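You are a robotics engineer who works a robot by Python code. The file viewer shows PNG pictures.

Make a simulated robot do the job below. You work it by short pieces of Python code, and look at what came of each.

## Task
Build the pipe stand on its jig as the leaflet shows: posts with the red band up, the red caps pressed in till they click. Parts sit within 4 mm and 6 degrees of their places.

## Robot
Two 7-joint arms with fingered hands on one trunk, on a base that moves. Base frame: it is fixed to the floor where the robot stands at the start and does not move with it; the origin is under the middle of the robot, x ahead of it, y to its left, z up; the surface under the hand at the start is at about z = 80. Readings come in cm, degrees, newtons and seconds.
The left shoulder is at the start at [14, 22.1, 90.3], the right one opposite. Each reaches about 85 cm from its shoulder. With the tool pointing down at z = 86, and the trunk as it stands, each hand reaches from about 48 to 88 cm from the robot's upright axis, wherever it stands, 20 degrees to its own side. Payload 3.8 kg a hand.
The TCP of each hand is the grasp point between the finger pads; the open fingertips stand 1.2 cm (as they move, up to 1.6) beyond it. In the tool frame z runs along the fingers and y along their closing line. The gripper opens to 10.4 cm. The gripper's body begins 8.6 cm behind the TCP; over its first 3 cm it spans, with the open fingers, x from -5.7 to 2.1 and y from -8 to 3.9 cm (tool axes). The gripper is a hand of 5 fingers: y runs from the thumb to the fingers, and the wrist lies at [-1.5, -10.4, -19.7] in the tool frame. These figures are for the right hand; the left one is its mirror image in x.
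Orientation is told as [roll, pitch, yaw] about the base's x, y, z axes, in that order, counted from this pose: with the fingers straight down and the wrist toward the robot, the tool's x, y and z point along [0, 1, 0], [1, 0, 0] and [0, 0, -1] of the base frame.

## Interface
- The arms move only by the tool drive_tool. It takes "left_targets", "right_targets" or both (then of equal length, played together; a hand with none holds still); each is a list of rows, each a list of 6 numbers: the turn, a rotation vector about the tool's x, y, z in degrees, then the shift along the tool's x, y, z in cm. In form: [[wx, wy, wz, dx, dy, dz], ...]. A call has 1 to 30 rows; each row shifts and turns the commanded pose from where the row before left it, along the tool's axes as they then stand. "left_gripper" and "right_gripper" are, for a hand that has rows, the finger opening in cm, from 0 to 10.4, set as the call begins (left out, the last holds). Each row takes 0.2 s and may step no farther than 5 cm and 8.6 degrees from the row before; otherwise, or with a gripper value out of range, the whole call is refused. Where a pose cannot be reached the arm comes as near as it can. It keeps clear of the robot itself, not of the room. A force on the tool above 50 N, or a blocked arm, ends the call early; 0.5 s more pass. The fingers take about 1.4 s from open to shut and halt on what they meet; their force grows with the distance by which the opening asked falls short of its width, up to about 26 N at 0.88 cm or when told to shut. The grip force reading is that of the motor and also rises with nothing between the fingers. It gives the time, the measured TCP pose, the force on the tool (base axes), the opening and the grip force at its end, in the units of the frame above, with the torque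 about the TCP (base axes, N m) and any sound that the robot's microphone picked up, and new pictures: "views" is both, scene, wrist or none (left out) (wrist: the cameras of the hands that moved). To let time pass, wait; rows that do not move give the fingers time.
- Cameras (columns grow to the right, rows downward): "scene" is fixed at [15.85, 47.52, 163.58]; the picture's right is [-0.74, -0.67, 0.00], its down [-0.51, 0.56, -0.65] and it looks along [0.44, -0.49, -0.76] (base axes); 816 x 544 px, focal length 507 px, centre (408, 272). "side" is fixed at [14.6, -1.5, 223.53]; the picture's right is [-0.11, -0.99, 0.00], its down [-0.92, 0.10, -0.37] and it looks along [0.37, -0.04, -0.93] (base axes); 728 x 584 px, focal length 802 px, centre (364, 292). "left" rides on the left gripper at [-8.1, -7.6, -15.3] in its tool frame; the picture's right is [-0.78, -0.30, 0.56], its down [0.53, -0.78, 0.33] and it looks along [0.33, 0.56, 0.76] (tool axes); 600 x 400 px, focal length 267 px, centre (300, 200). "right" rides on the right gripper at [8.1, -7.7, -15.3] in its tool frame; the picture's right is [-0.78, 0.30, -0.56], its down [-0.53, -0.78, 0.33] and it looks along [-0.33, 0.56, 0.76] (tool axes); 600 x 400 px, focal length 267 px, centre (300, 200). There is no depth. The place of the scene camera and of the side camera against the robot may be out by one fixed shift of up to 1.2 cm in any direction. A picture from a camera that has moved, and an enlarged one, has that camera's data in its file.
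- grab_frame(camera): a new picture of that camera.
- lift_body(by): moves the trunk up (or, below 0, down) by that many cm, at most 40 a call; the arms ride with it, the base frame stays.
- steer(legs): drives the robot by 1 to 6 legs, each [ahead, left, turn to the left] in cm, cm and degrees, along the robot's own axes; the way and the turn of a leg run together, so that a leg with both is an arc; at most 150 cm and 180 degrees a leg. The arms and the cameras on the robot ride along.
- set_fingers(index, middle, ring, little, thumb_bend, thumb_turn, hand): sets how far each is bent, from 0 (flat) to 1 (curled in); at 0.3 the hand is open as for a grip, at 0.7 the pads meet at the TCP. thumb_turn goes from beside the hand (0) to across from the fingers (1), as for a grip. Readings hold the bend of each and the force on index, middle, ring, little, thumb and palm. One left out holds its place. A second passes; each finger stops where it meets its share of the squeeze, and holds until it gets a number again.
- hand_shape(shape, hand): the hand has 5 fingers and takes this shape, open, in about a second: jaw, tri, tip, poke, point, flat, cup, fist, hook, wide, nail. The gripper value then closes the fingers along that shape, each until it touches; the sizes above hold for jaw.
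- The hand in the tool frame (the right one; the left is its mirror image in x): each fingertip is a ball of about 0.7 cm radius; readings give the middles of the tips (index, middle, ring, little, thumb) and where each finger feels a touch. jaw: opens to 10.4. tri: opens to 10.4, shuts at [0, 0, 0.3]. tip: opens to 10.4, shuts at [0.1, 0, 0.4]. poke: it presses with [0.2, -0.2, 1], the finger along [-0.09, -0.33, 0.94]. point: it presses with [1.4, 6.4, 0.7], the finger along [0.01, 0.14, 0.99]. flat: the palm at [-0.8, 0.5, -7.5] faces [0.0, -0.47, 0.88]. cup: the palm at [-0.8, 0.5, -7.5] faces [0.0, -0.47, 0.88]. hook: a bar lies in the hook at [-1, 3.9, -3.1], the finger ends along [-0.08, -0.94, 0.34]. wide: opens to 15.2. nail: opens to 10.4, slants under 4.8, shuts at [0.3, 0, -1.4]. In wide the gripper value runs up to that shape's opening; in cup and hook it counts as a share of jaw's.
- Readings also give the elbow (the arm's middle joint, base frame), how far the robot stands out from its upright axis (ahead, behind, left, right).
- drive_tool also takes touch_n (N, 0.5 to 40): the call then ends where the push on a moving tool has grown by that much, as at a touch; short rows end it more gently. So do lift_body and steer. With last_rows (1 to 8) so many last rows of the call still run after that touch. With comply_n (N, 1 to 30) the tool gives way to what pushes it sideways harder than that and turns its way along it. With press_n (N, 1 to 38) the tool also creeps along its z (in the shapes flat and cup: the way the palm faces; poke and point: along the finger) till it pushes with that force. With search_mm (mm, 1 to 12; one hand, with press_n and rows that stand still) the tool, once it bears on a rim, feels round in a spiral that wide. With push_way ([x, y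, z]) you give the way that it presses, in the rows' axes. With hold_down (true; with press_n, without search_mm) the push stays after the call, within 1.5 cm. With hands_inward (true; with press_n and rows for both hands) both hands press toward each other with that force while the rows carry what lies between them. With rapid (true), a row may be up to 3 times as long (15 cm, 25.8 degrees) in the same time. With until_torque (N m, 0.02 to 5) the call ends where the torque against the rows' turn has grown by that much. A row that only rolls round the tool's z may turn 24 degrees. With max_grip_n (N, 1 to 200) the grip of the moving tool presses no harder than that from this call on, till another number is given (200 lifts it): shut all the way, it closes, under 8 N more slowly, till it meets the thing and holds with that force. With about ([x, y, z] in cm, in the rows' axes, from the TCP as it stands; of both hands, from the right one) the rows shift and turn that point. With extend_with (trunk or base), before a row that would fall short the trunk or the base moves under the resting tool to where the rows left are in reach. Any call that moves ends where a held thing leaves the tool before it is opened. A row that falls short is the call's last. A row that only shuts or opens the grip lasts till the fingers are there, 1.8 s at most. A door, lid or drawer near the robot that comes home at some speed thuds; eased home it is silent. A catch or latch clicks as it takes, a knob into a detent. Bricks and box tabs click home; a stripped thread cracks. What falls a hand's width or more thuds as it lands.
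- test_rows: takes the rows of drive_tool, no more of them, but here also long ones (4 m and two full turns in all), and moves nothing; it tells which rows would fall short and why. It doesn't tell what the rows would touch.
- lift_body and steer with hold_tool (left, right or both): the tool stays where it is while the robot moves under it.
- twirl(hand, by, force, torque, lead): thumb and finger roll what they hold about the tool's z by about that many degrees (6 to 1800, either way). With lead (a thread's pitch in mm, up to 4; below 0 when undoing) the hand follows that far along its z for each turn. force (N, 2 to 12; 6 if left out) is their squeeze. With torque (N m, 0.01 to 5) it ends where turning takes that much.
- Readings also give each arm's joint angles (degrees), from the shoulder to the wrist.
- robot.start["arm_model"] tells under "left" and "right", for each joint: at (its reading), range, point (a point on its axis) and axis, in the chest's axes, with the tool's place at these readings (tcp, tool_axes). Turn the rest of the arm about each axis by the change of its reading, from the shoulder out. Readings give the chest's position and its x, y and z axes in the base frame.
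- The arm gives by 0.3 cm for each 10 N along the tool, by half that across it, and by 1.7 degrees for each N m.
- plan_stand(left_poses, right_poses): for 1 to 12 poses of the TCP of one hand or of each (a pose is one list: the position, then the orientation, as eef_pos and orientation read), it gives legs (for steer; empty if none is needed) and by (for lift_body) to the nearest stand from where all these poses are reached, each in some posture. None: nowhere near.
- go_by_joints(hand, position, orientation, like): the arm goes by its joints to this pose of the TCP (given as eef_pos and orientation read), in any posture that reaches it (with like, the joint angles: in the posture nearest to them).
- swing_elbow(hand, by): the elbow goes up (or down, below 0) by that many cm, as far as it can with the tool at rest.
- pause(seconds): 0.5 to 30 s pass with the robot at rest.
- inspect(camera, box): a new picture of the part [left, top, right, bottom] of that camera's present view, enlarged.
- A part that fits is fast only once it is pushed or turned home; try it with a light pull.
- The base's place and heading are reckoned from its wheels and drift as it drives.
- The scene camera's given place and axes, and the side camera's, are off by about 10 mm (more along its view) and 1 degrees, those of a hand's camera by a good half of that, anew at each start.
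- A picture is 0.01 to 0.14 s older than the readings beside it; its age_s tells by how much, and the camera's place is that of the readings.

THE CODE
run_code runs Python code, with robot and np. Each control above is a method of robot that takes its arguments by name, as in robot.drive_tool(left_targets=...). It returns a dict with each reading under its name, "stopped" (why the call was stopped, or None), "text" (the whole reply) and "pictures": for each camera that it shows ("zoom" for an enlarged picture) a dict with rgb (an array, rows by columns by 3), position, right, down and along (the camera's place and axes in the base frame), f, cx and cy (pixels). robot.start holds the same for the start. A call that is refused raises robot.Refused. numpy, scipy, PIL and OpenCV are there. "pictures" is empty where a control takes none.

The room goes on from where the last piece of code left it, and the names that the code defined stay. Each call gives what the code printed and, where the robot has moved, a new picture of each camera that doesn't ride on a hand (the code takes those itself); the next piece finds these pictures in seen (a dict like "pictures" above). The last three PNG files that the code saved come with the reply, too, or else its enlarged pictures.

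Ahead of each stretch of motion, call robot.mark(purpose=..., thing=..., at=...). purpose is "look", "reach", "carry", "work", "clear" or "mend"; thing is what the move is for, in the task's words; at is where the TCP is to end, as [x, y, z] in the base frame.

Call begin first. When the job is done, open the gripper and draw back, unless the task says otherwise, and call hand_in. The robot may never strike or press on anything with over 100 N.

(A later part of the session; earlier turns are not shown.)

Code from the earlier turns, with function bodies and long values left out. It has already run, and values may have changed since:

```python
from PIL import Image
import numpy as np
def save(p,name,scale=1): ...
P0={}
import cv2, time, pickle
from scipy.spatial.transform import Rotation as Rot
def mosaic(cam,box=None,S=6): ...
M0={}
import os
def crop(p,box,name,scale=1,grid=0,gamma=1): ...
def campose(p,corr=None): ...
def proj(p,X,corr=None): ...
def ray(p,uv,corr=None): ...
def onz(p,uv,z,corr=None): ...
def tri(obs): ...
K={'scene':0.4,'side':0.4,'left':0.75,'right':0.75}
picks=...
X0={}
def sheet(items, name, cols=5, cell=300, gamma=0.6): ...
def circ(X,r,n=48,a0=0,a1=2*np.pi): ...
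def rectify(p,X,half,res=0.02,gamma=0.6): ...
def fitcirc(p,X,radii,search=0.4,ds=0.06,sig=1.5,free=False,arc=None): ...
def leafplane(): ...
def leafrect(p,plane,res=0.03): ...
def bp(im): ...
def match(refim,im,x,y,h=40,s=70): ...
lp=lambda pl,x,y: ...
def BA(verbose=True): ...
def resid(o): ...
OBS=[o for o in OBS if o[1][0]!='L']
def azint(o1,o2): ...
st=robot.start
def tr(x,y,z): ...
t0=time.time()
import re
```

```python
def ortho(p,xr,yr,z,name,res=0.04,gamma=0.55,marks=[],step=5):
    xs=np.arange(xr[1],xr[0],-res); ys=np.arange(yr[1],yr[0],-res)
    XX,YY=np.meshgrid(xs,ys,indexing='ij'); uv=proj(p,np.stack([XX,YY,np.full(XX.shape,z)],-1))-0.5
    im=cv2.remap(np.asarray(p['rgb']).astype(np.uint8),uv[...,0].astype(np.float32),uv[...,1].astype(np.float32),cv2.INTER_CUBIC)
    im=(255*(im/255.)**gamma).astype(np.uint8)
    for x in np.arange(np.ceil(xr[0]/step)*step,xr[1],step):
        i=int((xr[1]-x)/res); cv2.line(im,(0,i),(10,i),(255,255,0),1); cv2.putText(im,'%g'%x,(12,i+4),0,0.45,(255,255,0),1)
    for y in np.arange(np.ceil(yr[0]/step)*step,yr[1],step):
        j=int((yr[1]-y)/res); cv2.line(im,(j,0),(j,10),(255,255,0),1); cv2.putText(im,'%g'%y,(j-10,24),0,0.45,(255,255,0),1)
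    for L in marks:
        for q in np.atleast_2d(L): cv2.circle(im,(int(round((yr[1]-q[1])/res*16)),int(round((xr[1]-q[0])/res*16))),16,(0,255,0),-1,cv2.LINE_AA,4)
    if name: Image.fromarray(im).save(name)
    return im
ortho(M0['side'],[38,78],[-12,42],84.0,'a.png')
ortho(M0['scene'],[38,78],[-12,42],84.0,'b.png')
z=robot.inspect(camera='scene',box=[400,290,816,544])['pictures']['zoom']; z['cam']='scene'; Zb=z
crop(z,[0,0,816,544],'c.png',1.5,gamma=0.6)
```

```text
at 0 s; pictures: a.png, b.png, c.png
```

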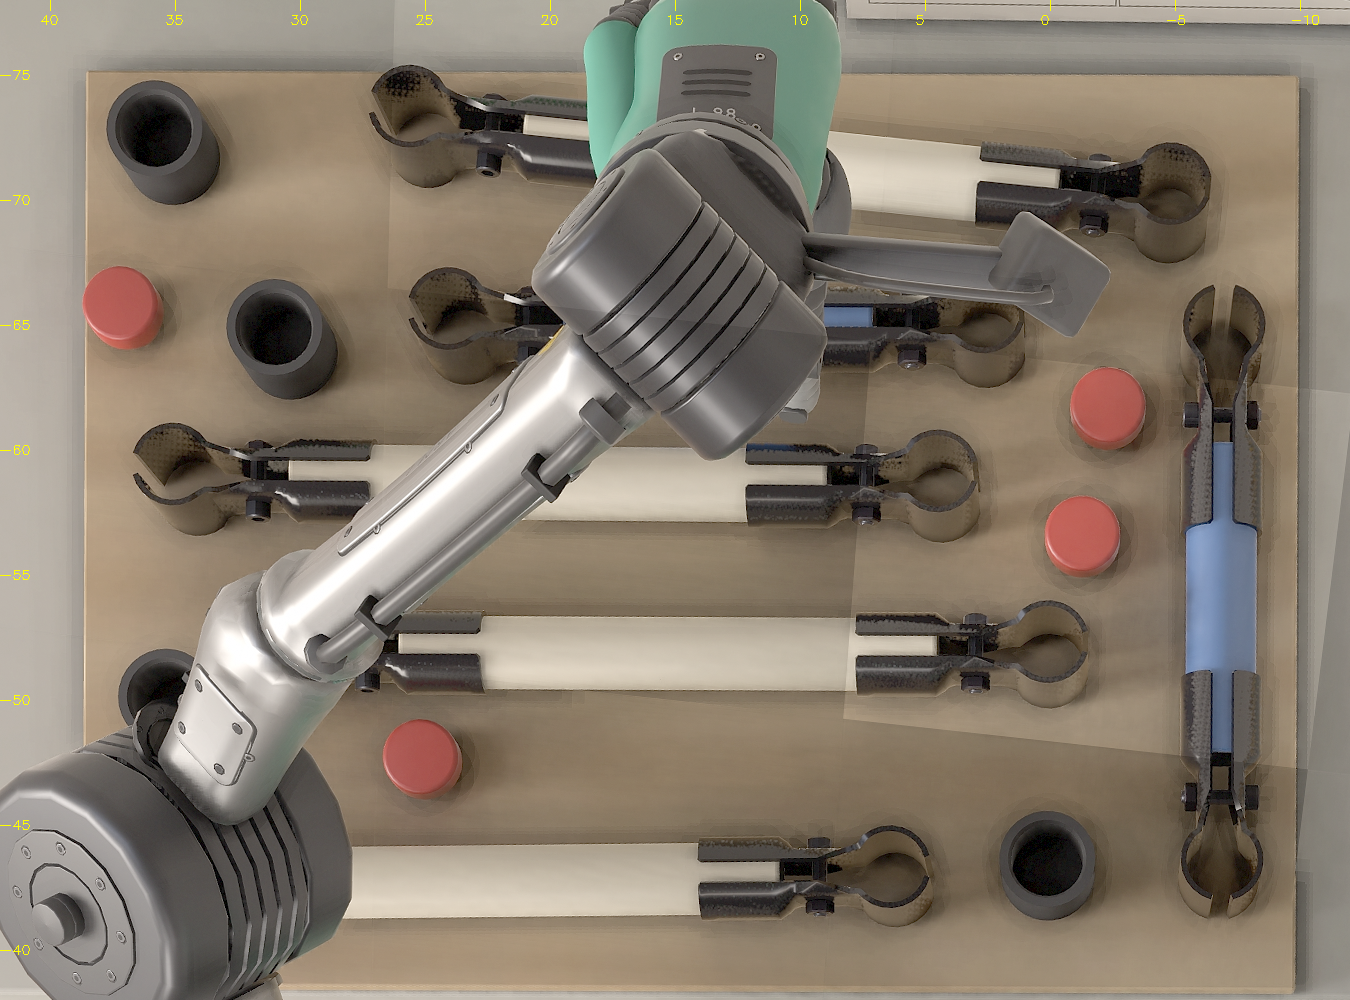

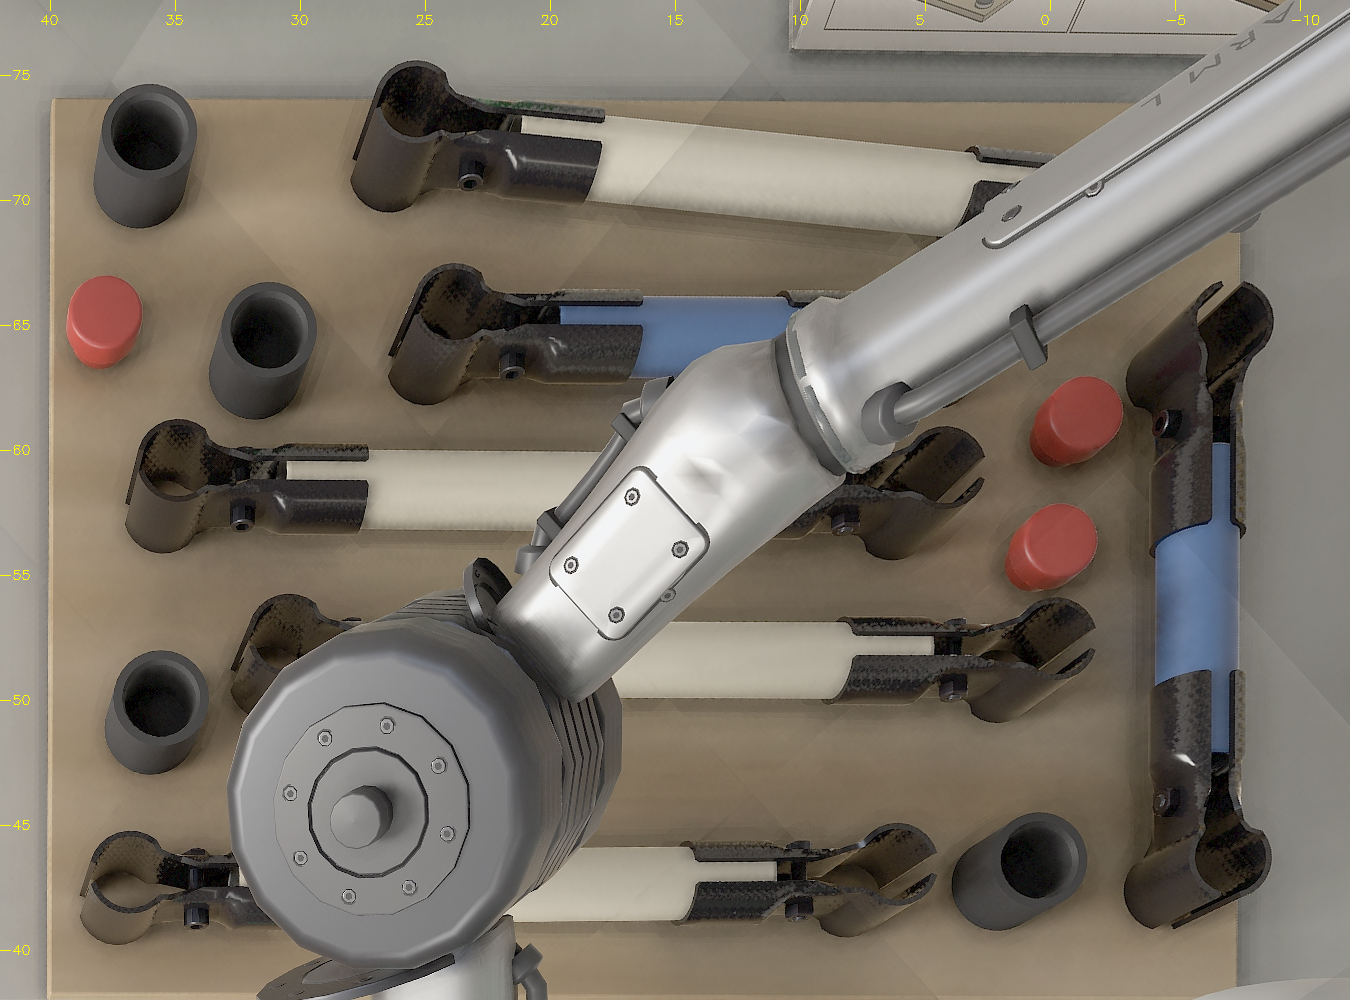

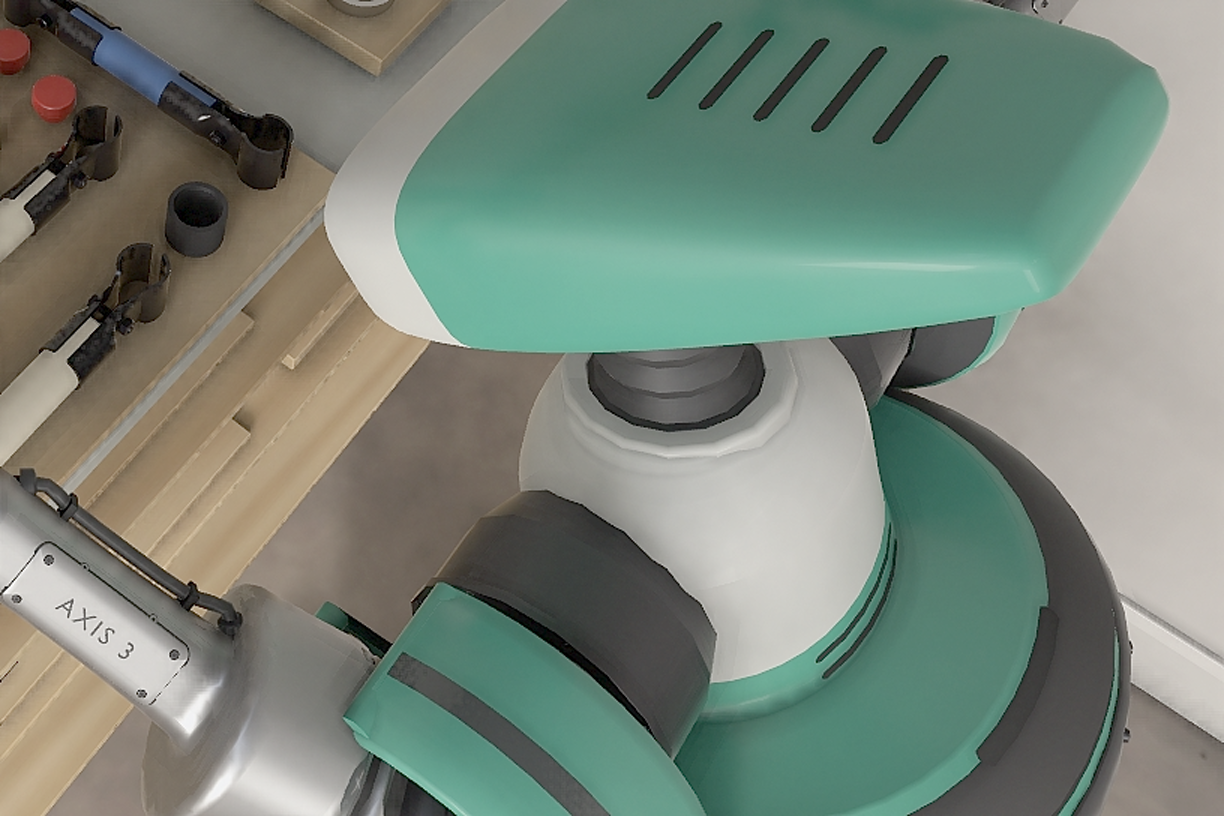

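```python
z=robot.inspect(camera='side',box=[150,400,700,584])['pictures']['zoom']; z['cam']='side'; Zs=z
crop(z,[0,0,728,584],'a.png',2,gamma=0.6)
z=robot.inspect(camera='side',box=[570,400,728,526])['pictures']['zoom']; z['cam']='side'; Zs2=z
crop(z,[0,0,728,584],'b.png',1.5,gamma=0.6)
def yline(o1,o2):
    (t1,d1),(t2,d2)=ray(*o1),ray(*o2); s=np.linalg.solve(np.array([d1[[0,2]],-d2[[0,2]]]).T,(t2-t1)[[0,2]]); return t1+s[0]*d1,t2+s[1]*d2
print(yline((M0['scene'],(1090/0.4,848/0.4)),(M0['right'],(400/0.75,918/0.75))))
print(yline((M0['scene'],(1090/0.4,848/0.4)),(M0['side'],(1000/0.4,983/0.4))))
for zz in [20,30,40]: print(zz,onz(Zb,np.array([(1130,680),(1090,540),(900,388)])/1.5,zz))
```

```text
(array([ 39.17, -47.02,   8.67]), array([ 39.17, -24.55,   8.67]))
(array([ 38.57, -44.59,  12.63]), array([ 38.57, -37.77,  12.63]))
20 [[-28.92 -53.66  20.  ]
 [-22.05 -65.01  20.  ]
 [ -2.2  -68.84  20.  ]]
30 [[-25.75 -46.57  30.  ]
 [-19.37 -57.12  30.  ]
 [ -0.91 -60.68  30.  ]]
40 [[-22.59 -39.48  40.  ]
 [-16.69 -49.24  40.  ]
 [  0.38 -52.53  40.  ]]
at 0 s; pictures: a.png, b.png
```

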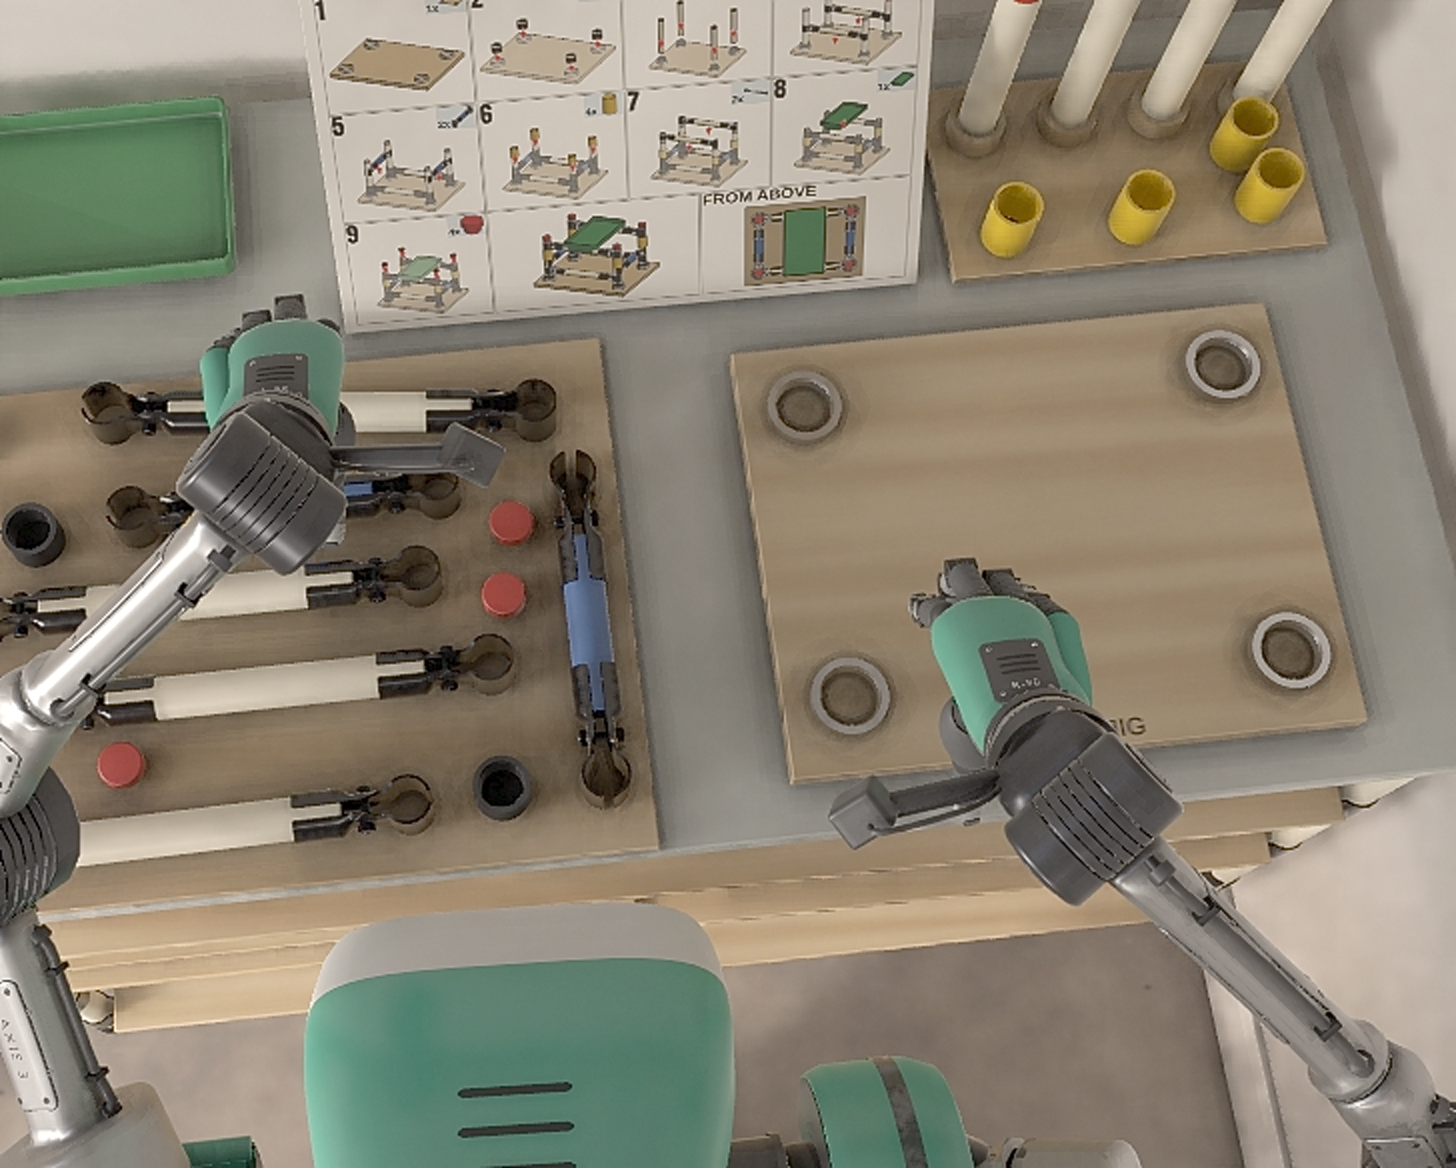

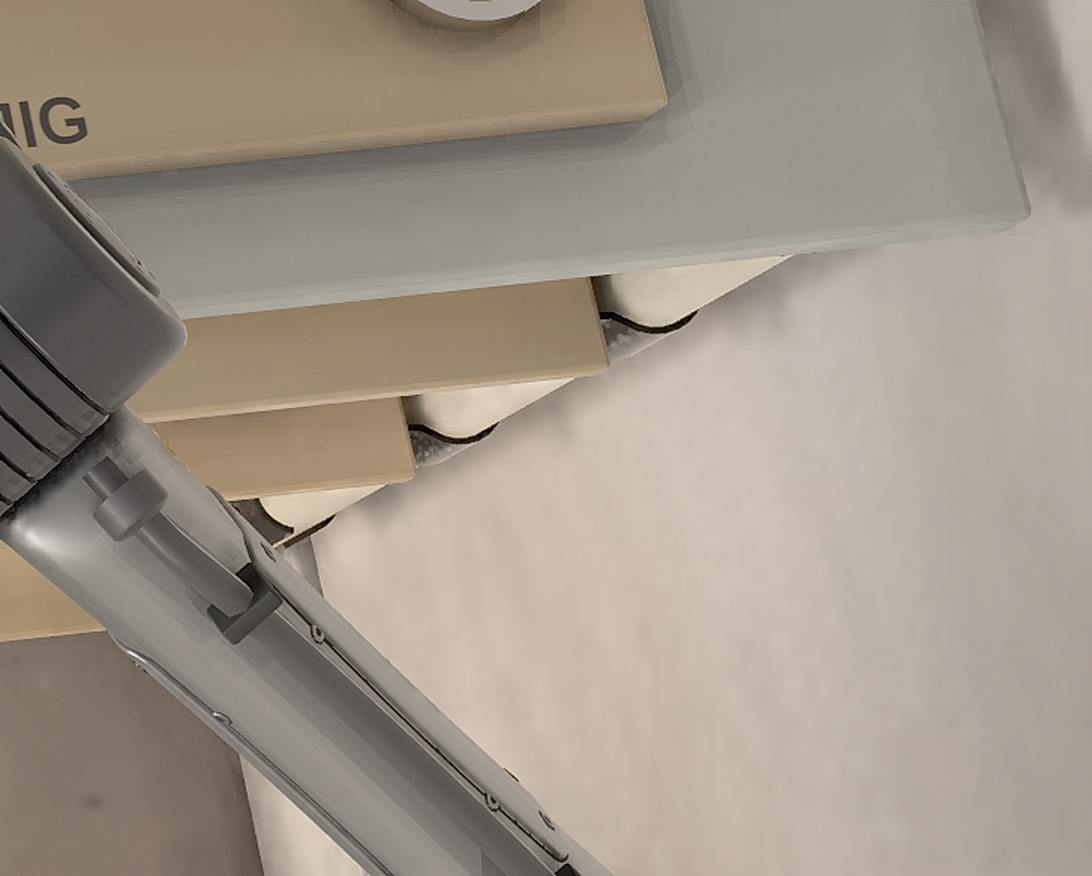

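```python
AM=robot.start['arm_model']
R0=np.array([[0,1,0],[1,0,0],[0,0,-1.]]).T   # columns: tool x,y,z at orientation 0
def Rrpy(o): return Rot.from_euler('xyz',o,degrees=True).as_matrix()@R0
def rpyR(R): return Rot.from_matrix(R@R0.T).as_euler('xyz',degrees=True)
def Rz(a): return Rot.from_euler('z',a,degrees=True).as_matrix()
def Rx(a): return Rot.from_euler('x',a,degrees=True).as_matrix()
def Ry(a): return Rot.from_euler('y',a,degrees=True).as_matrix()
def ori(hand,yaw,tilt=0,pitch=0):
    # tilt: about the closing line, index side up; pitch>0: fingers point forward
    s=1 if hand=='right' else -1
    return Rz(yaw)@Ry(-pitch)@Rx(s*tilt)@R0
print(ori('right',0,45),ori('left',0,45))
def rodr(a,t):
    K_=np.array([[0,-a[2],a[1]],[a[2],0,-a[0]],[-a[1],a[0],0]]); return np.eye(3)+np.sin(t)*K_+(1-np.cos(t))*K_@K_
ARM={h:dict(at=np.array(AM[h]['at']),rng=np.array(AM[h]['range']),pt=np.array(AM[h]['point']),ax=np.array([np.array(a)/np.linalg.norm(a) for a in AM[h]['axis']]),tcp=np.array(AM[h]['tcp']),R=np.array(AM[h]['tool_axes']).T) for h in AM}
def fk(h,q,chest):
    A=ARM[h]; R,t=chest[0].copy(),chest[1].copy(); pts=[];axs=[]
    for i in range(7):
        pts.append(R@A['pt'][i]+t); axs.append(R@A['ax'][i])
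        Ri=rodr(A['ax'][i],np.radians(q[i]-A['at'][i])); t=t+R@(A['pt'][i]-Ri@A['pt'][i]); R=R@Ri
    return R@A['tcp']+t,R@A['R'],np.array(pts),np.array(axs)
def chest_of(s): return np.array(s['chest axes']).T,np.array(s['chest position'])
for h in ARM:
    p,R,pts,axs=fk(h,st[h+'_joint angles'],chest_of(st)); print(h,p,rpyR(R)); print(pts); print('tool frame j6,j7',(pts[5]-p)@R,(pts[6]-p)@R,axs[6]@R)
# free floor seen by the scene camera
for uv in [(522,430),(570,440),(545,460),(575,400),(520,455)]:
    print(uv,[onz(P0['scene'],uv,z)[:2] for z in (0,15,30,45)])
```

```text
[[ 0.    1.    0.  ]
 [ 0.71  0.    0.71]
 [ 0.71  0.   -0.71]] [[ 0.    1.    0.  ]
 [ 0.71  0.   -0.71]
 [-0.71  0.   -0.71]]
left [ 60.23   7.8  107.04] [-0.02  0.08  0.05]
[[ 14.03  15.15  90.27]
 [ 14.03  22.06  90.28]
 [ 21.65  24.95  93.48]
 [ 39.5   29.44 102.85]
 [ 44.48  24.03 110.9 ]
 [ 49.82   9.3  126.78]
 [ 53.12   9.31 122.38]]
tool frame j6,j7 [  1.5  -10.44 -19.72] [  1.51  -7.13 -15.33] [ 0.  -0.6 -0.8]
right [ 41.19 -26.03 104.87] [-0.04  0.01 -0.03]
[[ 14.03 -15.26  90.27]
 [ 14.03 -22.16  90.27]
 [ 12.74 -29.82  94.35]
 [ 11.43 -46.74 106.11]
 [ 17.82 -41.93 113.51]
 [ 30.75 -27.51 124.6 ]
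 [ 34.06 -27.52 120.21]]
tool frame j6,j7 [ -1.5  -10.44 -19.73] [ -1.5   -7.13 -15.34] [-0.   0.6  0.8]
(522, 430) [array([ 36.58, -32.31]), array([ 34.69, -24.96]), array([ 32.8 , -17.61]), array([ 30.91, -10.26])]
(570, 440) [array([ 22.86, -40.02]), array([ 22.24, -31.96]), array([ 21.62, -23.9 ]), array([ 21.  , -15.84])]
(545, 460) [array([ 25.43, -28.76]), array([ 24.57, -21.74]), array([ 23.71, -14.72]), array([22.85, -7.7 ])]
(575, 400) [array([ 28.97, -53.95]), array([ 27.78, -44.6 ]), array([ 26.59, -35.25]), array([ 25.41, -25.9 ])]
(520, 455) [array([ 32.32, -24.74]), array([ 30.82, -18.09]), array([ 29.33, -11.44]), array([27.83, -4.79])]
at 0 s; pictures: none, as the robot has not moved
```

```python
def unit(v): v=np.asarray(v,float); return v/np.linalg.norm(v)
def ang1(a,u,v):
    u=u-a*(a@u); v=v-a*(a@v); return np.arctan2(a@np.cross(u,v),u@v)
def dec3(R,a1,a2,a3):
    v=R@a3; d=a1@a2
    al=(d*(a2@a3)-a1@v)/(d*d-1); be=(d*(a1@v)-a2@a3)/(d*d-1); c=np.cross(a1,a2)
    g2=(1-al*al-be*be-2*al*be*d)/(c@c)
    if g2<0: g2=0
    out=[]
    for g in (np.sqrt(g2),-np.sqrt(g2)):
        z=al*a1+be*a2+g*c; t2=ang1(a2,a3,z); t1=ang1(a1,z,v)
        t3=ang1(a3,a2,(rodr(a1,t1)@rodr(a2,t2)).T@R@a2); out.append(np.degrees([t1,t2,t3]))
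    return out
for h in ARM:
    A=ARM[h]; A['S']=A['pt'][1]; A['W']=A['pt'][5]; A['Wt']=A['R'].T@(A['W']-A['tcp'])
    qs=np.linspace(2,144,143); A['q4']=qs
    A['W4']=np.array([A['pt'][3]+rodr(A['ax'][3],np.radians(q-A['at'][3]))@(A['W']-A['pt'][3]) for q in qs]); A['D']=np.linalg.norm(A['W4']-A['S'],axis=1)
    print(h,A['D'][[0,5,10,20,40,60,90,120,142]])
def wrapq(q,rng):
    m=rng.mean(1); return (q-m+180)%360-180+m
def frame(u,e):
    u=unit(u); e=unit(e-u*(e@u)); return np.array([u,e,np.cross(u,e)]).T
def swivel_of(h,S,E,W):
    u=unit(W-S); dn=unit(np.array([0,0,-1.])+u*u[2]); out=np.cross(u,dn)*(1 if h=='left' else -1)
    return np.degrees(np.arctan2((E-S)@out,(E-S)@dn))   # 0 down, 90 outward, 180 up
def ik(h,p,R,chest,sw):
    A=ARM[h]; Rc,tc=chest; S=Rc@A['S']+tc; W=p+R@A['Wt']; D=np.linalg.norm(W-S)
    k=int(np.argmax(A['D']))
    if D>A['D'][k] or D<A['D'][-1]: return None
    q4=np.interp(-D,-A['D'][k:],A['q4'][k:]); R4=rodr(A['ax'][3],np.radians(q4-A['at'][3])); W4=A['pt'][3]+R4@(A['W']-A['pt'][3])
    u=unit(W-S); dn=unit(np.array([0,0,-1.])+u*u[2]); out=np.cross(u,dn)*(1 if h=='left' else -1)
    e=dn*np.cos(np.radians(sw))+out*np.sin(np.radians(sw))
    Ru=Rc.T@frame(u,e)@frame(W4-A['S'],A['pt'][3]-A['S']).T
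    Rw=(Rc@Ru@R4).T@R@A['R'].T; best=None
    for a in dec3(Ru,*A['ax'][:3]):
        for b in dec3(Rw,*A['ax'][4:]):
            q=wrapq(A['at']+np.r_[a,q4-A['at'][3],b],A['rng']); m=np.minimum(q-A['rng'][:,0],A['rng'][:,1]-q).min()
            if q[5]>0: m-=1000 if not ALLOWFLIP else 0
            if best is None or m>best[0]: best=(m,q)
    return best[1],best[0]
ALLOWFLIP=False
for h in ARM:
    ch=chest_of(st); p,R,pts,axs=fk(h,st[h+'_joint angles'],ch); sw=swivel_of(h,pts[1],pts[3],pts[5]); print(h,sw,ik(h,p,R,ch,sw),st[h+'_joint angles'])
LIFT=[0,5,10,15,20,30,40]; SX=[14.03,11.5,9.3,7.3,5.5,2.6,1.2]; SZ_=[90.3,96.3,102.2,107.9,113.5,124.5,135]; PT=[27.6,23,19,15,12,6,3]
def chest_at(bx,by,hd,l):
    Rc=Ry(np.interp(l,LIFT,PT)); t=np.array([np.interp(l,LIFT,SX),0,np.interp(l,LIFT,SZ_)])-Rc@np.array([3.96,0,0])
    return Rz(hd)@Rc,Rz(hd)@t+np.array([bx,by,0])
def hand_spheres(h,w=5.0):
    y=w/2+0.7
    L=[((0.6,y,0.3),.85),((-1.1,y,0.4),.85),((-2.8,y,0),.85),((-4.3,y,-1.6),.85),((0,-y,0.2),.95),
       ((0.9,y+1,-2.2),1.1),((-1.1,y+1,-2.2),1.1),((-3,y+1,-2.4),1.1),((-4.6,y+0.6,-3.6),1.1),((0,-y-0.9,-2.3),1.2),((0,-y-1.5,-4.8),1.4),((0,-5.3,-7.8),2.1),((0,-5.5,-10),2.3),
       ((1,3.4,-5),1.3),((-1.5,3.4,-5),1.3),((-4.3,3.2,-5.5),1.3),((0.2,1.6,-8.3),2.1),((-3.6,1.4,-8.5),2.1),((-0.2,-1.5,-11),2.4),((-3.2,-1.5,-11),2.4),
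       ((-1.5,-5,-13),3.6),((-1.5,-7.5,-15.8),4.0),((8.4,-8.2,-16.1),2.6),((4.5,-8,-16),1.8)]
    C=np.array([l[0] for l in L],float); C[:,0]*=(1 if h=='right' else -1)
    return C,np.array([l[1] for l in L])
def arm_spheres(h,q,chest,w=5.0):
    p,R,pts,axs=fk(h,q,chest); C,r=hand_spheres(h,w); S,E,W=pts[1],pts[3],pts[5]
    Cs=[p+C@R.T,[W+axs[5]*2,W-axs[5]*2],[E+axs[3]*2.5,E-axs[3]*2.5]]; rs=[r,[4.4,4.4],[6.2,6.2]]
    t=np.linspace(0.15,0.9,9)[:,None]; Cs.append(pts[4]+(W-pts[4])*t); rs.append(np.full(9,3.3)); Cs.append([pts[4],(pts[4]+E)/2]); rs.append([4.2,4.8])
    t=np.linspace(0,0.85,7)[:,None]; Cs.append(S+(E-S)*t); rs.append(np.r_[7.5,7,np.full(5,4.6)])
    return np.vstack(Cs),np.concatenate(rs)
NH=len(hand_spheres('left')[1])
def dseg(C,a,b):
    a=np.asarray(a,float);b=np.asarray(b,float); d=b-a; t=np.clip((C-a)@d/(d@d),0,1); return np.linalg.norm(C-a-t[:,None]*d,axis=1)
def dbox(C,lo,hi): return np.linalg.norm(np.maximum(np.maximum(np.array(lo)-C,C-np.array(hi)),0),axis=1)
def clearance(C,r,caps,skip=0):
    # caps: name -> (a,b,radius); the first `skip` spheres (fingers) are left out for the table
    d={'wallR':C[:,1]+69.6-r,'wallB':100.3-C[:,0]-r,'shelf':dbox(C,[78.5,-80,136],[101,80,200])-r}
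    t=dbox(C,[38.4,-69,0],[100,45,81.7])-r; t[:skip]=9; d['table']=t
    o=X0['leafBL']; e1=unit(X0['leafBR']-o); e2=unit(X0['leafTL']-o); a=np.clip((C-o)@e1,0,42.6); b=np.clip((C-o)@e2,0,30.5)
    d['leaflet']=np.linalg.norm(C-o-a[:,None]*e1-b[:,None]*e2,axis=1)-r
    for n,(a,b,rr) in caps.items(): d[n]=dseg(C,a,b)-r-rr
    n=min(d,key=lambda k:d[k].min()); return d[n].min(),n,int(d[n].argmin())
def postcaps(names): return {'P'+n:(np.r_[X0['ring'+n][:2],82],np.r_[X0['ring'+n][:2],102.3],1.6) for n in names}
def selfclear(C,r,chest):
    Rc,tc=chest; Cc=C[:-7]; rr=r[:-7]
    return min((dseg(Cc,tc+Rc@[0,0,5],tc+Rc@[0,0,-30])-rr-14).min(),(dseg(Cc,tc+Rc@[-3,0,26],tc+Rc@[6,0,26])-rr-12).min())
def evalpose(h,p,R,chest,caps,w=5,sws=range(20,161,20)):
    out=[]
    for sw in sws:
        s_=ik(h,np.array(p,float),R,chest,sw)
        if s_ is None: return []
        if s_[1]<3: continue
        C,r=arm_spheres(h,s_[0],chest,w); c=clearance(C,r,caps,skip=13); out.append((sw,min(c[0],selfclear(C,r,chest)),c[1],c[2],s_[1],s_[0]))
    return out
```

```text
left [62.09 62.25 62.28 61.99 60.01 56.22 47.39 35.37 25.02]
right [62.1  62.25 62.29 62.   60.02 56.23 47.4  35.38 25.02]
left 69.38225023580037 (array([ 140.4 ,   19.3 ,  -54.4 ,   75.5 ,   67.4 , -115.19,   46.9 ]), np.float64(-0.19212749643712357)) [140.4, 19.3, -54.4, 75.5, 67.4, -115.2, 46.9]
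right 96.46615513611027 (array([ 45.1 , 119.21,  39.41, 114.7 , 121.9 , -92.81,  40.3 ]), np.float64(22.19372943309321)) [45.1, 119.2, 39.4, 114.7, 121.9, -92.8, 40.3]
at 0 s; pictures: none, as the robot has not moved
```

```python
ALLP=postcaps(['FL','FR','NL','NR'])
def xy(n,z): return np.r_[X0[n][:2],z]
X0['c4']=onz(M0['side'],np.array((278,818))/0.4,82.61)
def table(h,P,chest,caps,yaws,tilt=0,pitch=0,dz=(0,),w=5,cmin=2.0):
    res=[]
    for yaw in yaws:
        ok=None
        for d in dz:
            e=evalpose(h,np.array(P)+[0,0,d],ori(h,yaw,tilt,pitch),chest,caps,w,sws=range(40,141,20)); g={x[0] for x in e if x[1]>cmin}
            ok=g if ok is None else ok&g
            if not ok: break
        if ok: res.append('%d:%d-%d'%(yaw,min(ok),max(ok)))
    return ' '.join(res)
Y=range(-105,106,15)
for stand in [(4,-6,0,10),(4,-6,15,15)]:
    ch=chest_at(*stand); print('=====',stand)
    for h in ['left','right']:
        for n in ['f1','f2','f3','f4','ringFL','ringFR','ringNL','ringNR']:
            print(h,n,table(h,xy(n,83.3),ch,{},Y,dz=(0,8)))
```

```text
===== (4, -6, 0, 10)
left f1 -45:40-120 -30:40-120 -15:40-140 0:40-140 15:40-140 30:60-140 45:60-120 60:60-120 75:40-120 90:60-120
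left f2 -105:100-120 -90:60-120 -75:40-120 -60:40-120 -45:40-120 -30:40-120 -15:40-140 0:40-140 15:40-140 30:40-140 45:60-140 60:80-120 75:100-120 90:100-120 105:120-120
left f3 -105:80-120 -90:60-120 -75:60-120 -60:40-120 -45:40-120 -30:40-120 -15:40-140 0:40-140 15:40-120 30:60-140 45:80-140 60:80-140 75:100-140 90:120-140 105:120-140
left f4 -105:60-120 -90:60-120 -75:60-120 -60:60-120 45:120-120 60:120-140 75:140-140
left ringFL -60:40-140 -45:40-140 -30:40-120 -15:60-120 0:80-120
left ringFR 
left ringNL -105:60-120 -90:60-140 -75:80-140 -60:80-140 -45:80-140 -30:80-120 -15:80-120 0:80-120 15:100-100
left ringNR 
right f1 
right f2 
right f3 
right f4 -60:120-120 -45:120-120 -30:120-120 -15:100-100 0:100-120 15:80-120 30:80-140 45:80-120 60:80-120 75:80-140 90:80-120 105:80-120
right ringFL -105:140-140 -90:120-140 -75:100-140 -60:100-140 -45:80-140 -30:60-120 -15:60-120 0:60-120 15:60-120 30:60-120 45:60-120 60:60-120 75:60-120 90:40-120 105:60-120
right ringFR -105:80-120 -90:80-120 -75:40-140 -60:40-140 -45:40-140 -30:40-140 -15:40-140 0:40-140 15:40-120 30:40-120
right ringNL -90:120-120 -75:120-120 -60:120-120 -45:100-120 45:40-140 60:40-120 75:40-120 90:40-120 105:60-120
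right ringNR -105:120-140 -90:100-140 -75:80-140 -60:80-140 -45:60-120 -30:40-120 -15:40-120 0:40-120 15:40-120 30:40-120
===== (4, -6, 15, 15)
left f1 0:40-140 15:40-140 30:40-140 45:40-140
left f2 -60:40-120 -45:40-120 -30:40-120 -15:40-120 0:40-120 15:40-120 30:40-120 45:40-120 60:40-140 75:40-140 90:80-140 105:80-140
left f3 -105:80-120 -90:60-120 -75:40-120 -60:40-120 -45:40-120 -30:40-120 -15:40-140 0:40-140 15:40-140 30:40-140 45:40-140 60:80-120 75:80-120 90:100-120 105:120-120
left f4 -105:40-120 -90:40-120 -75:40-120 -60:40-140 -45:40-140 -30:40-140 -15:40-140 0:60-140 15:80-140 30:100-140 45:100-140 60:120-140 75:120-120
left ringFL 
left ringFR 
left ringNL -105:60-100 -90:60-120 -75:40-120 -60:40-120 -45:60-120 -30:60-120 -15:80-100
left ringNR 
right f1 
right f2 
right f3 
right f4 -105:120-120 -60:140-140 -45:120-140 -30:120-140 -15:100-140 0:100-140 15:80-140 30:60-140 45:60-120 60:60-120 75:60-120 90:60-120 105:60-120
right ringFL -105:120-120 -90:120-120 -75:100-120 -60:100-120 -45:80-120 -30:60-140 -15:60-140 0:60-140 15:60-140 30:60-140 45:60-120 60:40-120 75:40-120 90:40-120 105:40-120
right ringFR -105:80-140 -90:60-140 -75:40-140 -60:40-140 -45:40-140 -30:40-140 -15:40-140 0:40-140 15:40-120 30:40-120
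right ringNL -75:120-120 60:40-120 75:40-120 90:40-120 105:60-120
right ringNR -105:100-140 -90:100-140 -75:80-140 -60:60-120 -45:40-120 -30:40-120 -15:40-120 0:40-120 15:40-120 30:40-120
at 0 s; pictures: none, as the robot has not moved
```

```python
JC=np.mean([X0['ring'+k] for k in ['FL','FR','NL','NR']],0)
RAIL={'R1':((73.8,25.6),(70.7,-4.9)),'B1':((65.7,24.0),(65.5,2.6)),'R2':((59.5,35.0),(59.2,4.4)),'R3':((52.4,30.5),(52.3,0.0)),'R4':((43.1,36.9),(43.3,6.3)),'B2':((65.0,-7.0),(43.6,-6.9))}
def mid(a,b,z): return np.r_[(X0[a][:2]+X0[b][:2])/2,z]
def report(stand):
    ch=chest_at(*stand); print('=====',stand)
    for n in ['f1','f2','f3','f4','ringFL','ringFR','ringNL','ringNR']:
        for h in (['left'] if n=='f1' else ['left','right'] if n=='ringNL' else ['right']): print(h,n,table(h,xy(n,83.3),ch,{},Y,dz=(0,8)))
    for n,oth in [('post4',[]),('post3',['FR']),('post2',['FR','NR']),('post1',['FR','NR','FL'])]:
        print(n,table('right',xy(n,99.5),ch,postcaps(oth),Y,tilt=45,dz=(0,7),cmin=1))
    for n,oth in [('FR',[]),('NR',['FR']),('FL',['FR','NR']),('NL',['FR','NR','FL'])]:
        print('post at',n,table('right',xy('ring'+n,100.7),ch,postcaps(oth),range(-150,106,15),tilt=45,dz=(0,6)))
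    for n in ['y1','y2','y3','y4']: print(n,table('right',xy(n,84.3),ch,ALLP,range(-150,61,10),tilt=45,dz=(0,8),cmin=1))
    for pt in (0,-20):
        for n,(a,b) in RAIL.items():
            print(pt,n,table('right',np.r_[(np.array(a)+b)/2,82.4],ch,ALLP,[-90,90] if n=='B2' else [0],pitch=pt,dz=(0,15),cmin=1),end=' | ')
        print()
        print('far',table('right',mid('ringFL','ringFR',86.5),ch,ALLP,[0],pitch=pt,dz=(0,20),cmin=1),'near',table('right',mid('ringNL','ringNR',86.5),ch,ALLP,[0],pitch=pt,dz=(0,20),cmin=1),
          'L',table('right',mid('ringFL','ringNL',90.2),ch,ALLP,[-90,90],pitch=pt,dz=(0,16),cmin=0.5),'R',table('right',mid('ringFR','ringNR',90.2),ch,ALLP,[-90,90],pitch=pt,dz=(0,16),cmin=0.5))
report((4,-12,22,10)); report((4,-12,22,20))
```

```text
===== (4, -12, 22, 10)
left f1 
right f2 
right f3 
right f4 -105:140-140 -60:140-140 -45:120-140 -30:120-140 -15:120-120 0:100-140 15:100-120 30:80-120 45:80-120 60:80-120 75:80-120 90:80-120 105:80-120
right ringFL -90:120-120 -75:120-120 -60:100-120 -45:100-120 -30:80-140 -15:80-140 0:80-140 15:80-140 30:80-140 45:80-140 60:80-120 75:60-120 90:60-120 105:60-120
right ringFR -105:100-140 -90:100-140 -75:80-140 -60:60-140 -45:60-140 -30:60-140 -15:60-140 0:60-140 15:60-120 30:60-120
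left ringNL -105:60-120 -90:60-120 -75:60-120 -60:60-120 -45:60-120 -30:60-120 -15:80-100 0:100-100
right ringNL -75:120-120 90:60-120 105:60-120
right ringNR -105:120-120 -90:100-120 -75:100-100 -30:40-60 -15:40-60 0:40-60 15:40-60 30:40-80
post4 -90:40-140 -75:40-140
post3 -105:40-140 -90:40-140 -75:40-140 -60:40-140 -45:40-120
post2 -105:40-120 -90:40-140 -75:100-140 -60:100-140 -45:100-140 -30:120-120
post1 -90:40-120 -75:40-140 -60:40-140 -45:100-140 -30:120-120
post at FR -120:100-120 -105:80-120 -90:60-120 -75:40-120 -60:40-120 -45:40-120
post at NR -60:40-60 -45:40-60
post at FL -75:100-120 -60:100-120 -45:100-120 -30:80-120 -15:80-120 0:100-120 15:100-100 30:100-100
post at NL 30:40-80 45:60-80 60:80-80
y1 -90:120-120 -80:120-120 -70:120-120 -50:140-140
y2 -130:80-100 -100:120-120
y3 -140:40-140 -130:40-140 -120:140-140
y4 -120:40-140 -110:40-140 -100:140-140
0 R1 0:140-140 | 0 B1 0:140-140 | 0 R2 0:60-120 | 0 R3 0:120-140 | 0 R4 0:100-120 | 0 B2 90:120-120 | 
far 0:100-120 near  L 90:100-100 R -90:120-120
-20 R1  | -20 B1 0:140-140 | -20 R2 0:60-120 | -20 R3 0:120-140 | -20 R4 0:100-120 | -20 B2 90:80-120 | 
far 0:100-120 near 0:80-100 L -90:120-120 90:100-120 R -90:100-120 90:100-120
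===== (4, -12, 22, 20)
left f1 
right f2 
right f3 
right f4 -105:120-120 -60:140-140 -45:120-140 -30:100-140 -15:100-140 0:80-140 15:80-140 30:40-140 45:40-120 60:40-120 75:40-120 90:40-120 105:40-120
right ringFL -105:120-120 -90:100-120 -75:100-120 -60:80-120 -45:80-120 -30:40-140 -15:40-140 0:40-140 15:40-140 30:40-140 45:40-140 60:40-120 75:40-120 90:40-120 105:40-120
right ringFR -105:80-140 -90:80-140 -75:40-140 -60:40-140 -45:40-140 -30:40-140 -15:40-140 0:40-140 15:40-120 30:40-120
left ringNL -105:60-100 -90:40-120 -75:40-120 -60:40-120 -45:40-120 -30:40-120 -15:40-100 0:60-80
right ringNL -60:120-120 75:40-120 90:40-120 105:40-120
right ringNR -105:100-140 -90:100-140 -75:80-140 -60:40-140 -45:40-120 -30:40-120 -15:40-60 0:40-60 15:40-120 30:40-120
post4 -90:40-140 -75:40-140
post3 -90:40-140 -75:40-140 -60:40-140 -45:40-120
post2 -105:40-120 -90:40-140 -75:40-140 -60:40-140 -45:40-140 -30:40-120
post1 -90:40-140 -75:40-140 -60:40-140 -45:40-140 -30:40-120
post at FR -120:100-100 -105:60-100 -90:40-120 -75:40-140 -60:40-140 -45:40-120
post at NR -150:140-140 -135:120-120 -45:40-60
post at FL -75:100-100 -60:40-120 -45:40-120 -30:40-120 -15:40-140 0:40-140 15:80-140 30:80-100 45:40-100 60:40-100
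post at NL -120:140-140 30:40-100 45:40-100 60:40-100 75:40-100 90:60-100 105:80-100
y1 -90:100-100 -80:40-100 -70:40-120 -60:40-120 -50:40-120 -40:40-120
y2 -130:40-100 -120:40-100 -110:40-100 -100:40-100 -90:40-120
y3 -120:40-140
y4 -100:40-140
0 R1 0:120-140 | 0 B1 0:120-140 | 0 R2 0:40-140 | 0 R3 0:100-140 | 0 R4 0:80-120 | 0 B2 90:100-120 | 
far 0:40-140 near  L 90:40-120 R -90:100-140
-20 R1  | -20 B1  | -20 R2  | -20 R3 0:100-140 | -20 R4 0:60-120 | -20 B2 90:100-120 | 
far 0:100-140 near 0:80-120 L -90:100-120 90:60-140 R -90:100-140 90:80-140
at 0 s; pictures: none, as the robot has not moved
```

```python
def rowto(p,R,p2,R2): return [float(v) for v in np.r_[np.degrees(Rot.from_matrix(R.T@R2).as_rotvec()),R.T@(np.array(p2,float)-p)]]
def pose_of(s,h): return np.array(s[h+'_eef_pos']),Rrpy(s[h+'_orientation'])
def trp(h,poses,s=None):
    p,R=pose_of(s or st,h); rows=[]
    for p2,R2 in poses: rows.append(rowto(p,R,p2,R2)); p,R=np.array(p2,float),R2
    return robot.test_rows(**{h+'_targets':rows})['text'].split('\n')[0]
ch=chest_of(st)
for h,P,yaw in [('right',(50.3,35.5,84),60),('right',(46.3,35.5,84),60),('right',(46.3,30,84),60),('right',(43.8,0.2,84),45),('right',(43.8,0.2,84),0),('right',(47.3,-54.4,84),-30),('left',(68.7,-24,84),-40),('left',(64.7,-24,90),-40),('left',(47.4,-24,84),-50),('left',(43.2,-54.4,84),-65),('left',(43.2,-46,84),-65)]:
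    print(h,P,yaw,trp(h,[(P,ori(h,yaw))])[:230])
    print('     ',[(e[0],round(e[1],1),round(e[4])) for e in evalpose(h,P,ori(h,yaw),ch,{})])
```

```text
right (50.3, 35.5, 84) 60 right hand would fall short: row 1 (row 1: joint 2 at its end (1 is at the shoulder); short by 35.2 cm and 32.0 degrees; no clear posture reaches the last pose from here; it does with the base 0.0 cm ahead and 10.0 to the left; it
      []
right (46.3, 35.5, 84) 60 right hand would fall short: row 1 (row 1: joint 2 at its end (1 is at the shoulder); short by 34.7 cm and 32.0 degrees; no clear posture reaches the last pose from here; it does with the base 0.0 cm ahead and 10.0 to the left; it
      []
right (46.3, 30, 84) 60 right hand would fall short: row 1 (row 1: joint 2 at its end (1 is at the shoulder); short by 28.6 cm and 29.0 degrees; the last pose is in reach with the trunk moved by 5.0 cm; with extend_with the robot looks for a place from w
      [(80, np.float64(3.4), 6), (100, np.float64(2.0), 9), (120, np.float64(-2.3), 9), (140, np.float64(-6.6), 7)]
right (43.8, 0.2, 84) 45 every row is in reach
      [(60, np.float64(-6.2), 11), (80, np.float64(-1.7), 11), (100, np.float64(-1.7), 11), (120, np.float64(-1.7), 10)]
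right (43.8, 0.2, 84) 0 right hand would fall short: row 1 (row 1: the arm would meet the robot's body; short by 12.6 cm and 0.0 degrees; the last pose is in reach with the trunk moved by 5.0 cm; with extend_with the robot looks for a place from which th
      [(100, np.float64(-6.1), 12), (120, np.float64(-6.1), 12)]
right (47.3, -54.4, 84) -30 every row is in reach
      [(40, np.float64(6.0), 7), (60, np.float64(6.0), 21), (80, np.float64(6.0), 31), (100, np.float64(6.0), 26), (120, np.float64(6.0), 13)]
left (68.7, -24, 84) -40 left hand would fall short: row 1 (row 1: joint 2 at its end (1 is at the shoulder); short by 1.2 cm and 1.0 degrees; no clear posture reaches the last pose from here; it does with the base 10.0 cm ahead and 0.0 to the left; it do
      []
left (64.7, -24, 90) -40 every row is in reach
      []
left (47.4, -24, 84) -50 every row is in reach
      [(60, np.float64(-3.1), 11), (80, np.float64(2.8), 17), (100, np.float64(2.7), 20), (120, np.float64(-0.1), 19), (140, np.float64(-4.2), 5)]
left (43.2, -54.4, 84) -65 left hand would fall short: row 1 (row 1: the arm would meet the other arm; short by 30.9 cm and 29.0 degrees; no clear posture reaches the last pose from here; it does with the base 0.0 cm ahead and -20.0 to the left; with extend
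      []
left (43.2, -46, 84) -65 left hand would fall short: row 1 (row 1: the arm would meet the other arm; short by 21.3 cm and 23.0 degrees; no clear posture reaches the last pose from here; it does with the base 0.0 cm ahead and -20.0 to the left; with extend
      []
at 0 s; pictures: scene, side
```

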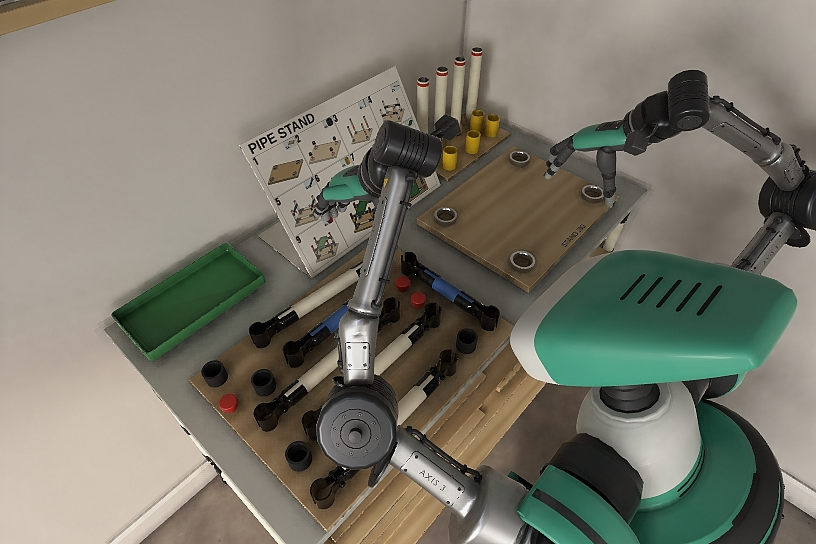

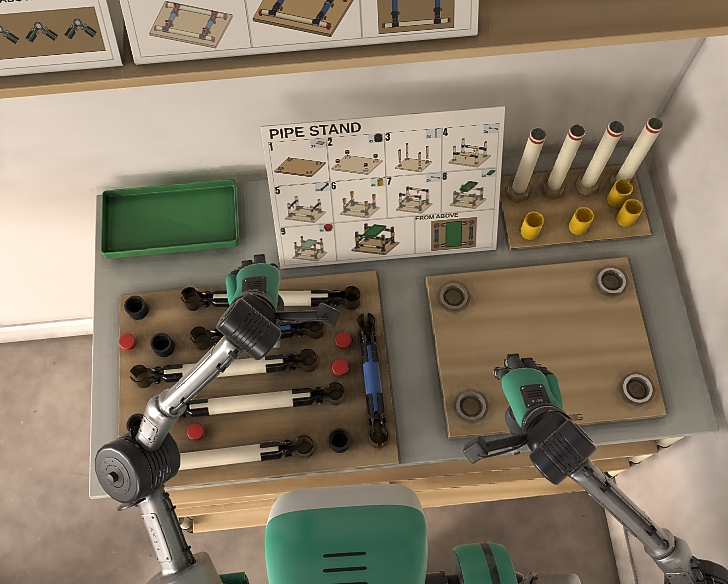

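```python
print(os.cpu_count())
def best(h,P,chest,caps,yaws,tilts=(0,),pitches=(0,),dz=(0,),cmin=1.0):
    b=(0,None)
    for tl in tilts:
      for pt in pitches:
        for yaw in yaws:
            ok=set(range(40,141,20))
            for d in dz:
                e=evalpose(h,np.array(P)+[0,0,d],ori(h,yaw,tl,pt),chest,caps,sws=sorted(ok)); ok={x[0] for x in e if x[1]>cmin}
                if len(ok)<=b[0]: break
            if len(ok)>b[0]: b=(len(ok),(yaw,tl,pt))
            if b[0]>=5: return b
    return b
def score(stand):
    ch=chest_at(*stand); o={}
    o['f']=[best('right',xy(n,83.3),ch,{},[60,45,75],dz=(0,6))[0] for n in ['f2','f3','f4']]
    o['pp']=[best('right',xy(n,99.5),ch,postcaps(oth),[-75,-60,-90],tilts=(45,),dz=(7,0))[0] for n,oth in [('post4',[]),('post1',['FR','NR','FL'])]]
    o['pl']=[best('right',xy('ring'+n,100.7),ch,postcaps(oth),ys,tilts=(45,))[0] for n,oth,ys in [('NR',['FR'],[-45,-60,-30,-135]),('NL',['FR','NR','FL'],[45,30,60,15])]]
    o['y']=[best('right',xy(n,84.3),ch,ALLP,[-120,-110,-100,-130],tilts=(45,30),dz=(0,8))[0] for n in ['y3','y4']]
    o['r']=[best('right',np.r_[(np.array(RAIL[n][0])+RAIL[n][1])/2,82.4],ch,ALLP,[-90,90] if n=='B2' else [0],pitches=(0,))[0] for n in ['R1','B1','R2','R4','B2']]
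    o['rl']=[best('right',mid(a,b,z),ch,ALLP,ys,pitches=(0,-20),dz=(0,20),cmin=0.5)[0] for a,b,z,ys in [('ringFL','ringFR',86.5,[0]),('ringNL','ringNR',86.5,[0]),('ringFL','ringNL',90.2,[90,-90]),('ringFR','ringNR',90.2,[-90])]]
    return o
t0=time.time()
for l in (15,25):
    for hd in (10,25,40):
        for by in (-4,-12,-20):
            print((4,by,hd,l),score((4,by,hd,l)))
print(time.time()-t0)
```

```text
2
(4, -4, 10, 15) {'f': [0, 0, 5], 'pp': [0, 5], 'pl': [4, 5], 'y': [0, 0], 'r': [3, 3, 6, 4, 2], 'rl': [6, 3, 3, 3]}
(4, -12, 10, 15) {'f': [0, 0, 5], 'pp': [0, 5], 'pl': [4, 5], 'y': [5, 5], 'r': [0, 4, 0, 0, 2], 'rl': [5, 3, 3, 3]}
(4, -20, 10, 15) {'f': [0, 0, 5], 'pp': [5, 4], 'pl': [1, 2], 'y': [0, 0], 'r': [0, 0, 0, 0, 1], 'rl': [2, 0, 2, 0]}
(4, -4, 25, 15) {'f': [6, 6, 0], 'pp': [0, 6], 'pl': [2, 4], 'y': [6, 5], 'r': [2, 2, 6, 4, 1], 'rl': [5, 2, 3, 3]}
(4, -12, 25, 15) {'f': [0, 0, 4], 'pp': [6, 6], 'pl': [2, 4], 'y': [5, 6], 'r': [1, 2, 6, 5, 2], 'rl': [5, 2, 3, 2]}
(4, -20, 25, 15) {'f': [0, 0, 5], 'pp': [6, 3], 'pl': [2, 2], 'y': [1, 1], 'r': [0, 1, 0, 0, 1], 'rl': [3, 0, 2, 1]}
(4, -4, 40, 15) {'f': [5, 6, 0], 'pp': [0, 6], 'pl': [2, 3], 'y': [6, 5], 'r': [1, 1, 4, 3, 1], 'rl': [5, 1, 3, 2]}
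(4, -12, 40, 15) {'f': [6, 6, 0], 'pp': [6, 6], 'pl': [2, 4], 'y': [5, 6], 'r': [1, 1, 6, 4, 2], 'rl': [4, 0, 3, 1]}
(4, -20, 40, 15) {'f': [0, 0, 4], 'pp': [6, 4], 'pl': [2, 4], 'y': [1, 4], 'r': [1, 2, 6, 5, 1], 'rl': [2, 0, 2, 1]}
(4, -4, 10, 25) {'f': [0, 0, 5], 'pp': [0, 0], 'pl': [6, 5], 'y': [0, 0], 'r': [0, 6, 5, 4, 3], 'rl': [6, 5, 5, 4]}
(4, -12, 10, 25) {'f': [0, 0, 6], 'pp': [0, 6], 'pl': [6, 5], 'y': [0, 0], 'r': [0, 0, 0, 0, 3], 'rl': [6, 5, 5, 3]}
(4, -20, 10, 25) {'f': [0, 0, 6], 'pp': [0, 6], 'pl': [1, 2], 'y': [0, 0], 'r': [0, 0, 0, 0, 2], 'rl': [4, 1, 5, 2]}
(4, -4, 25, 25) {'f': [0, 6, 5], 'pp': [0, 6], 'pl': [2, 5], 'y': [0, 0], 'r': [4, 4, 6, 6, 1], 'rl': [6, 4, 5, 4]}
(4, -12, 25, 25) {'f': [0, 0, 5], 'pp': [5, 6], 'pl': [2, 5], 'y': [0, 0], 'r': [6, 6, 6, 5, 2], 'rl': [6, 4, 5, 3]}
(4, -20, 25, 25) {'f': [0, 0, 5], 'pp': [6, 6], 'pl': [2, 2], 'y': [5, 2], 'r': [0, 0, 0, 0, 3], 'rl': [5, 0, 4, 2]}
(4, -4, 40, 25) {'f': [6, 6, 0], 'pp': [0, 6], 'pl': [2, 4], 'y': [0, 0], 'r': [2, 2, 5, 6, 1], 'rl': [6, 2, 4, 4]}
(4, -12, 40, 25) {'f': [0, 6, 6], 'pp': [6, 6], 'pl': [2, 4], 'y': [5, 5], 'r': [2, 2, 6, 6, 2], 'rl': [6, 1, 5, 3]}
(4, -20, 40, 25) {'f': [0, 0, 5], 'pp': [6, 6], 'pl': [2, 4], 'y': [5, 4], 'r': [6, 4, 6, 5, 2], 'rl': [5, 0, 5, 1]}
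9.614750385284424
at 0 s; pictures: none, as the robot has not moved
```

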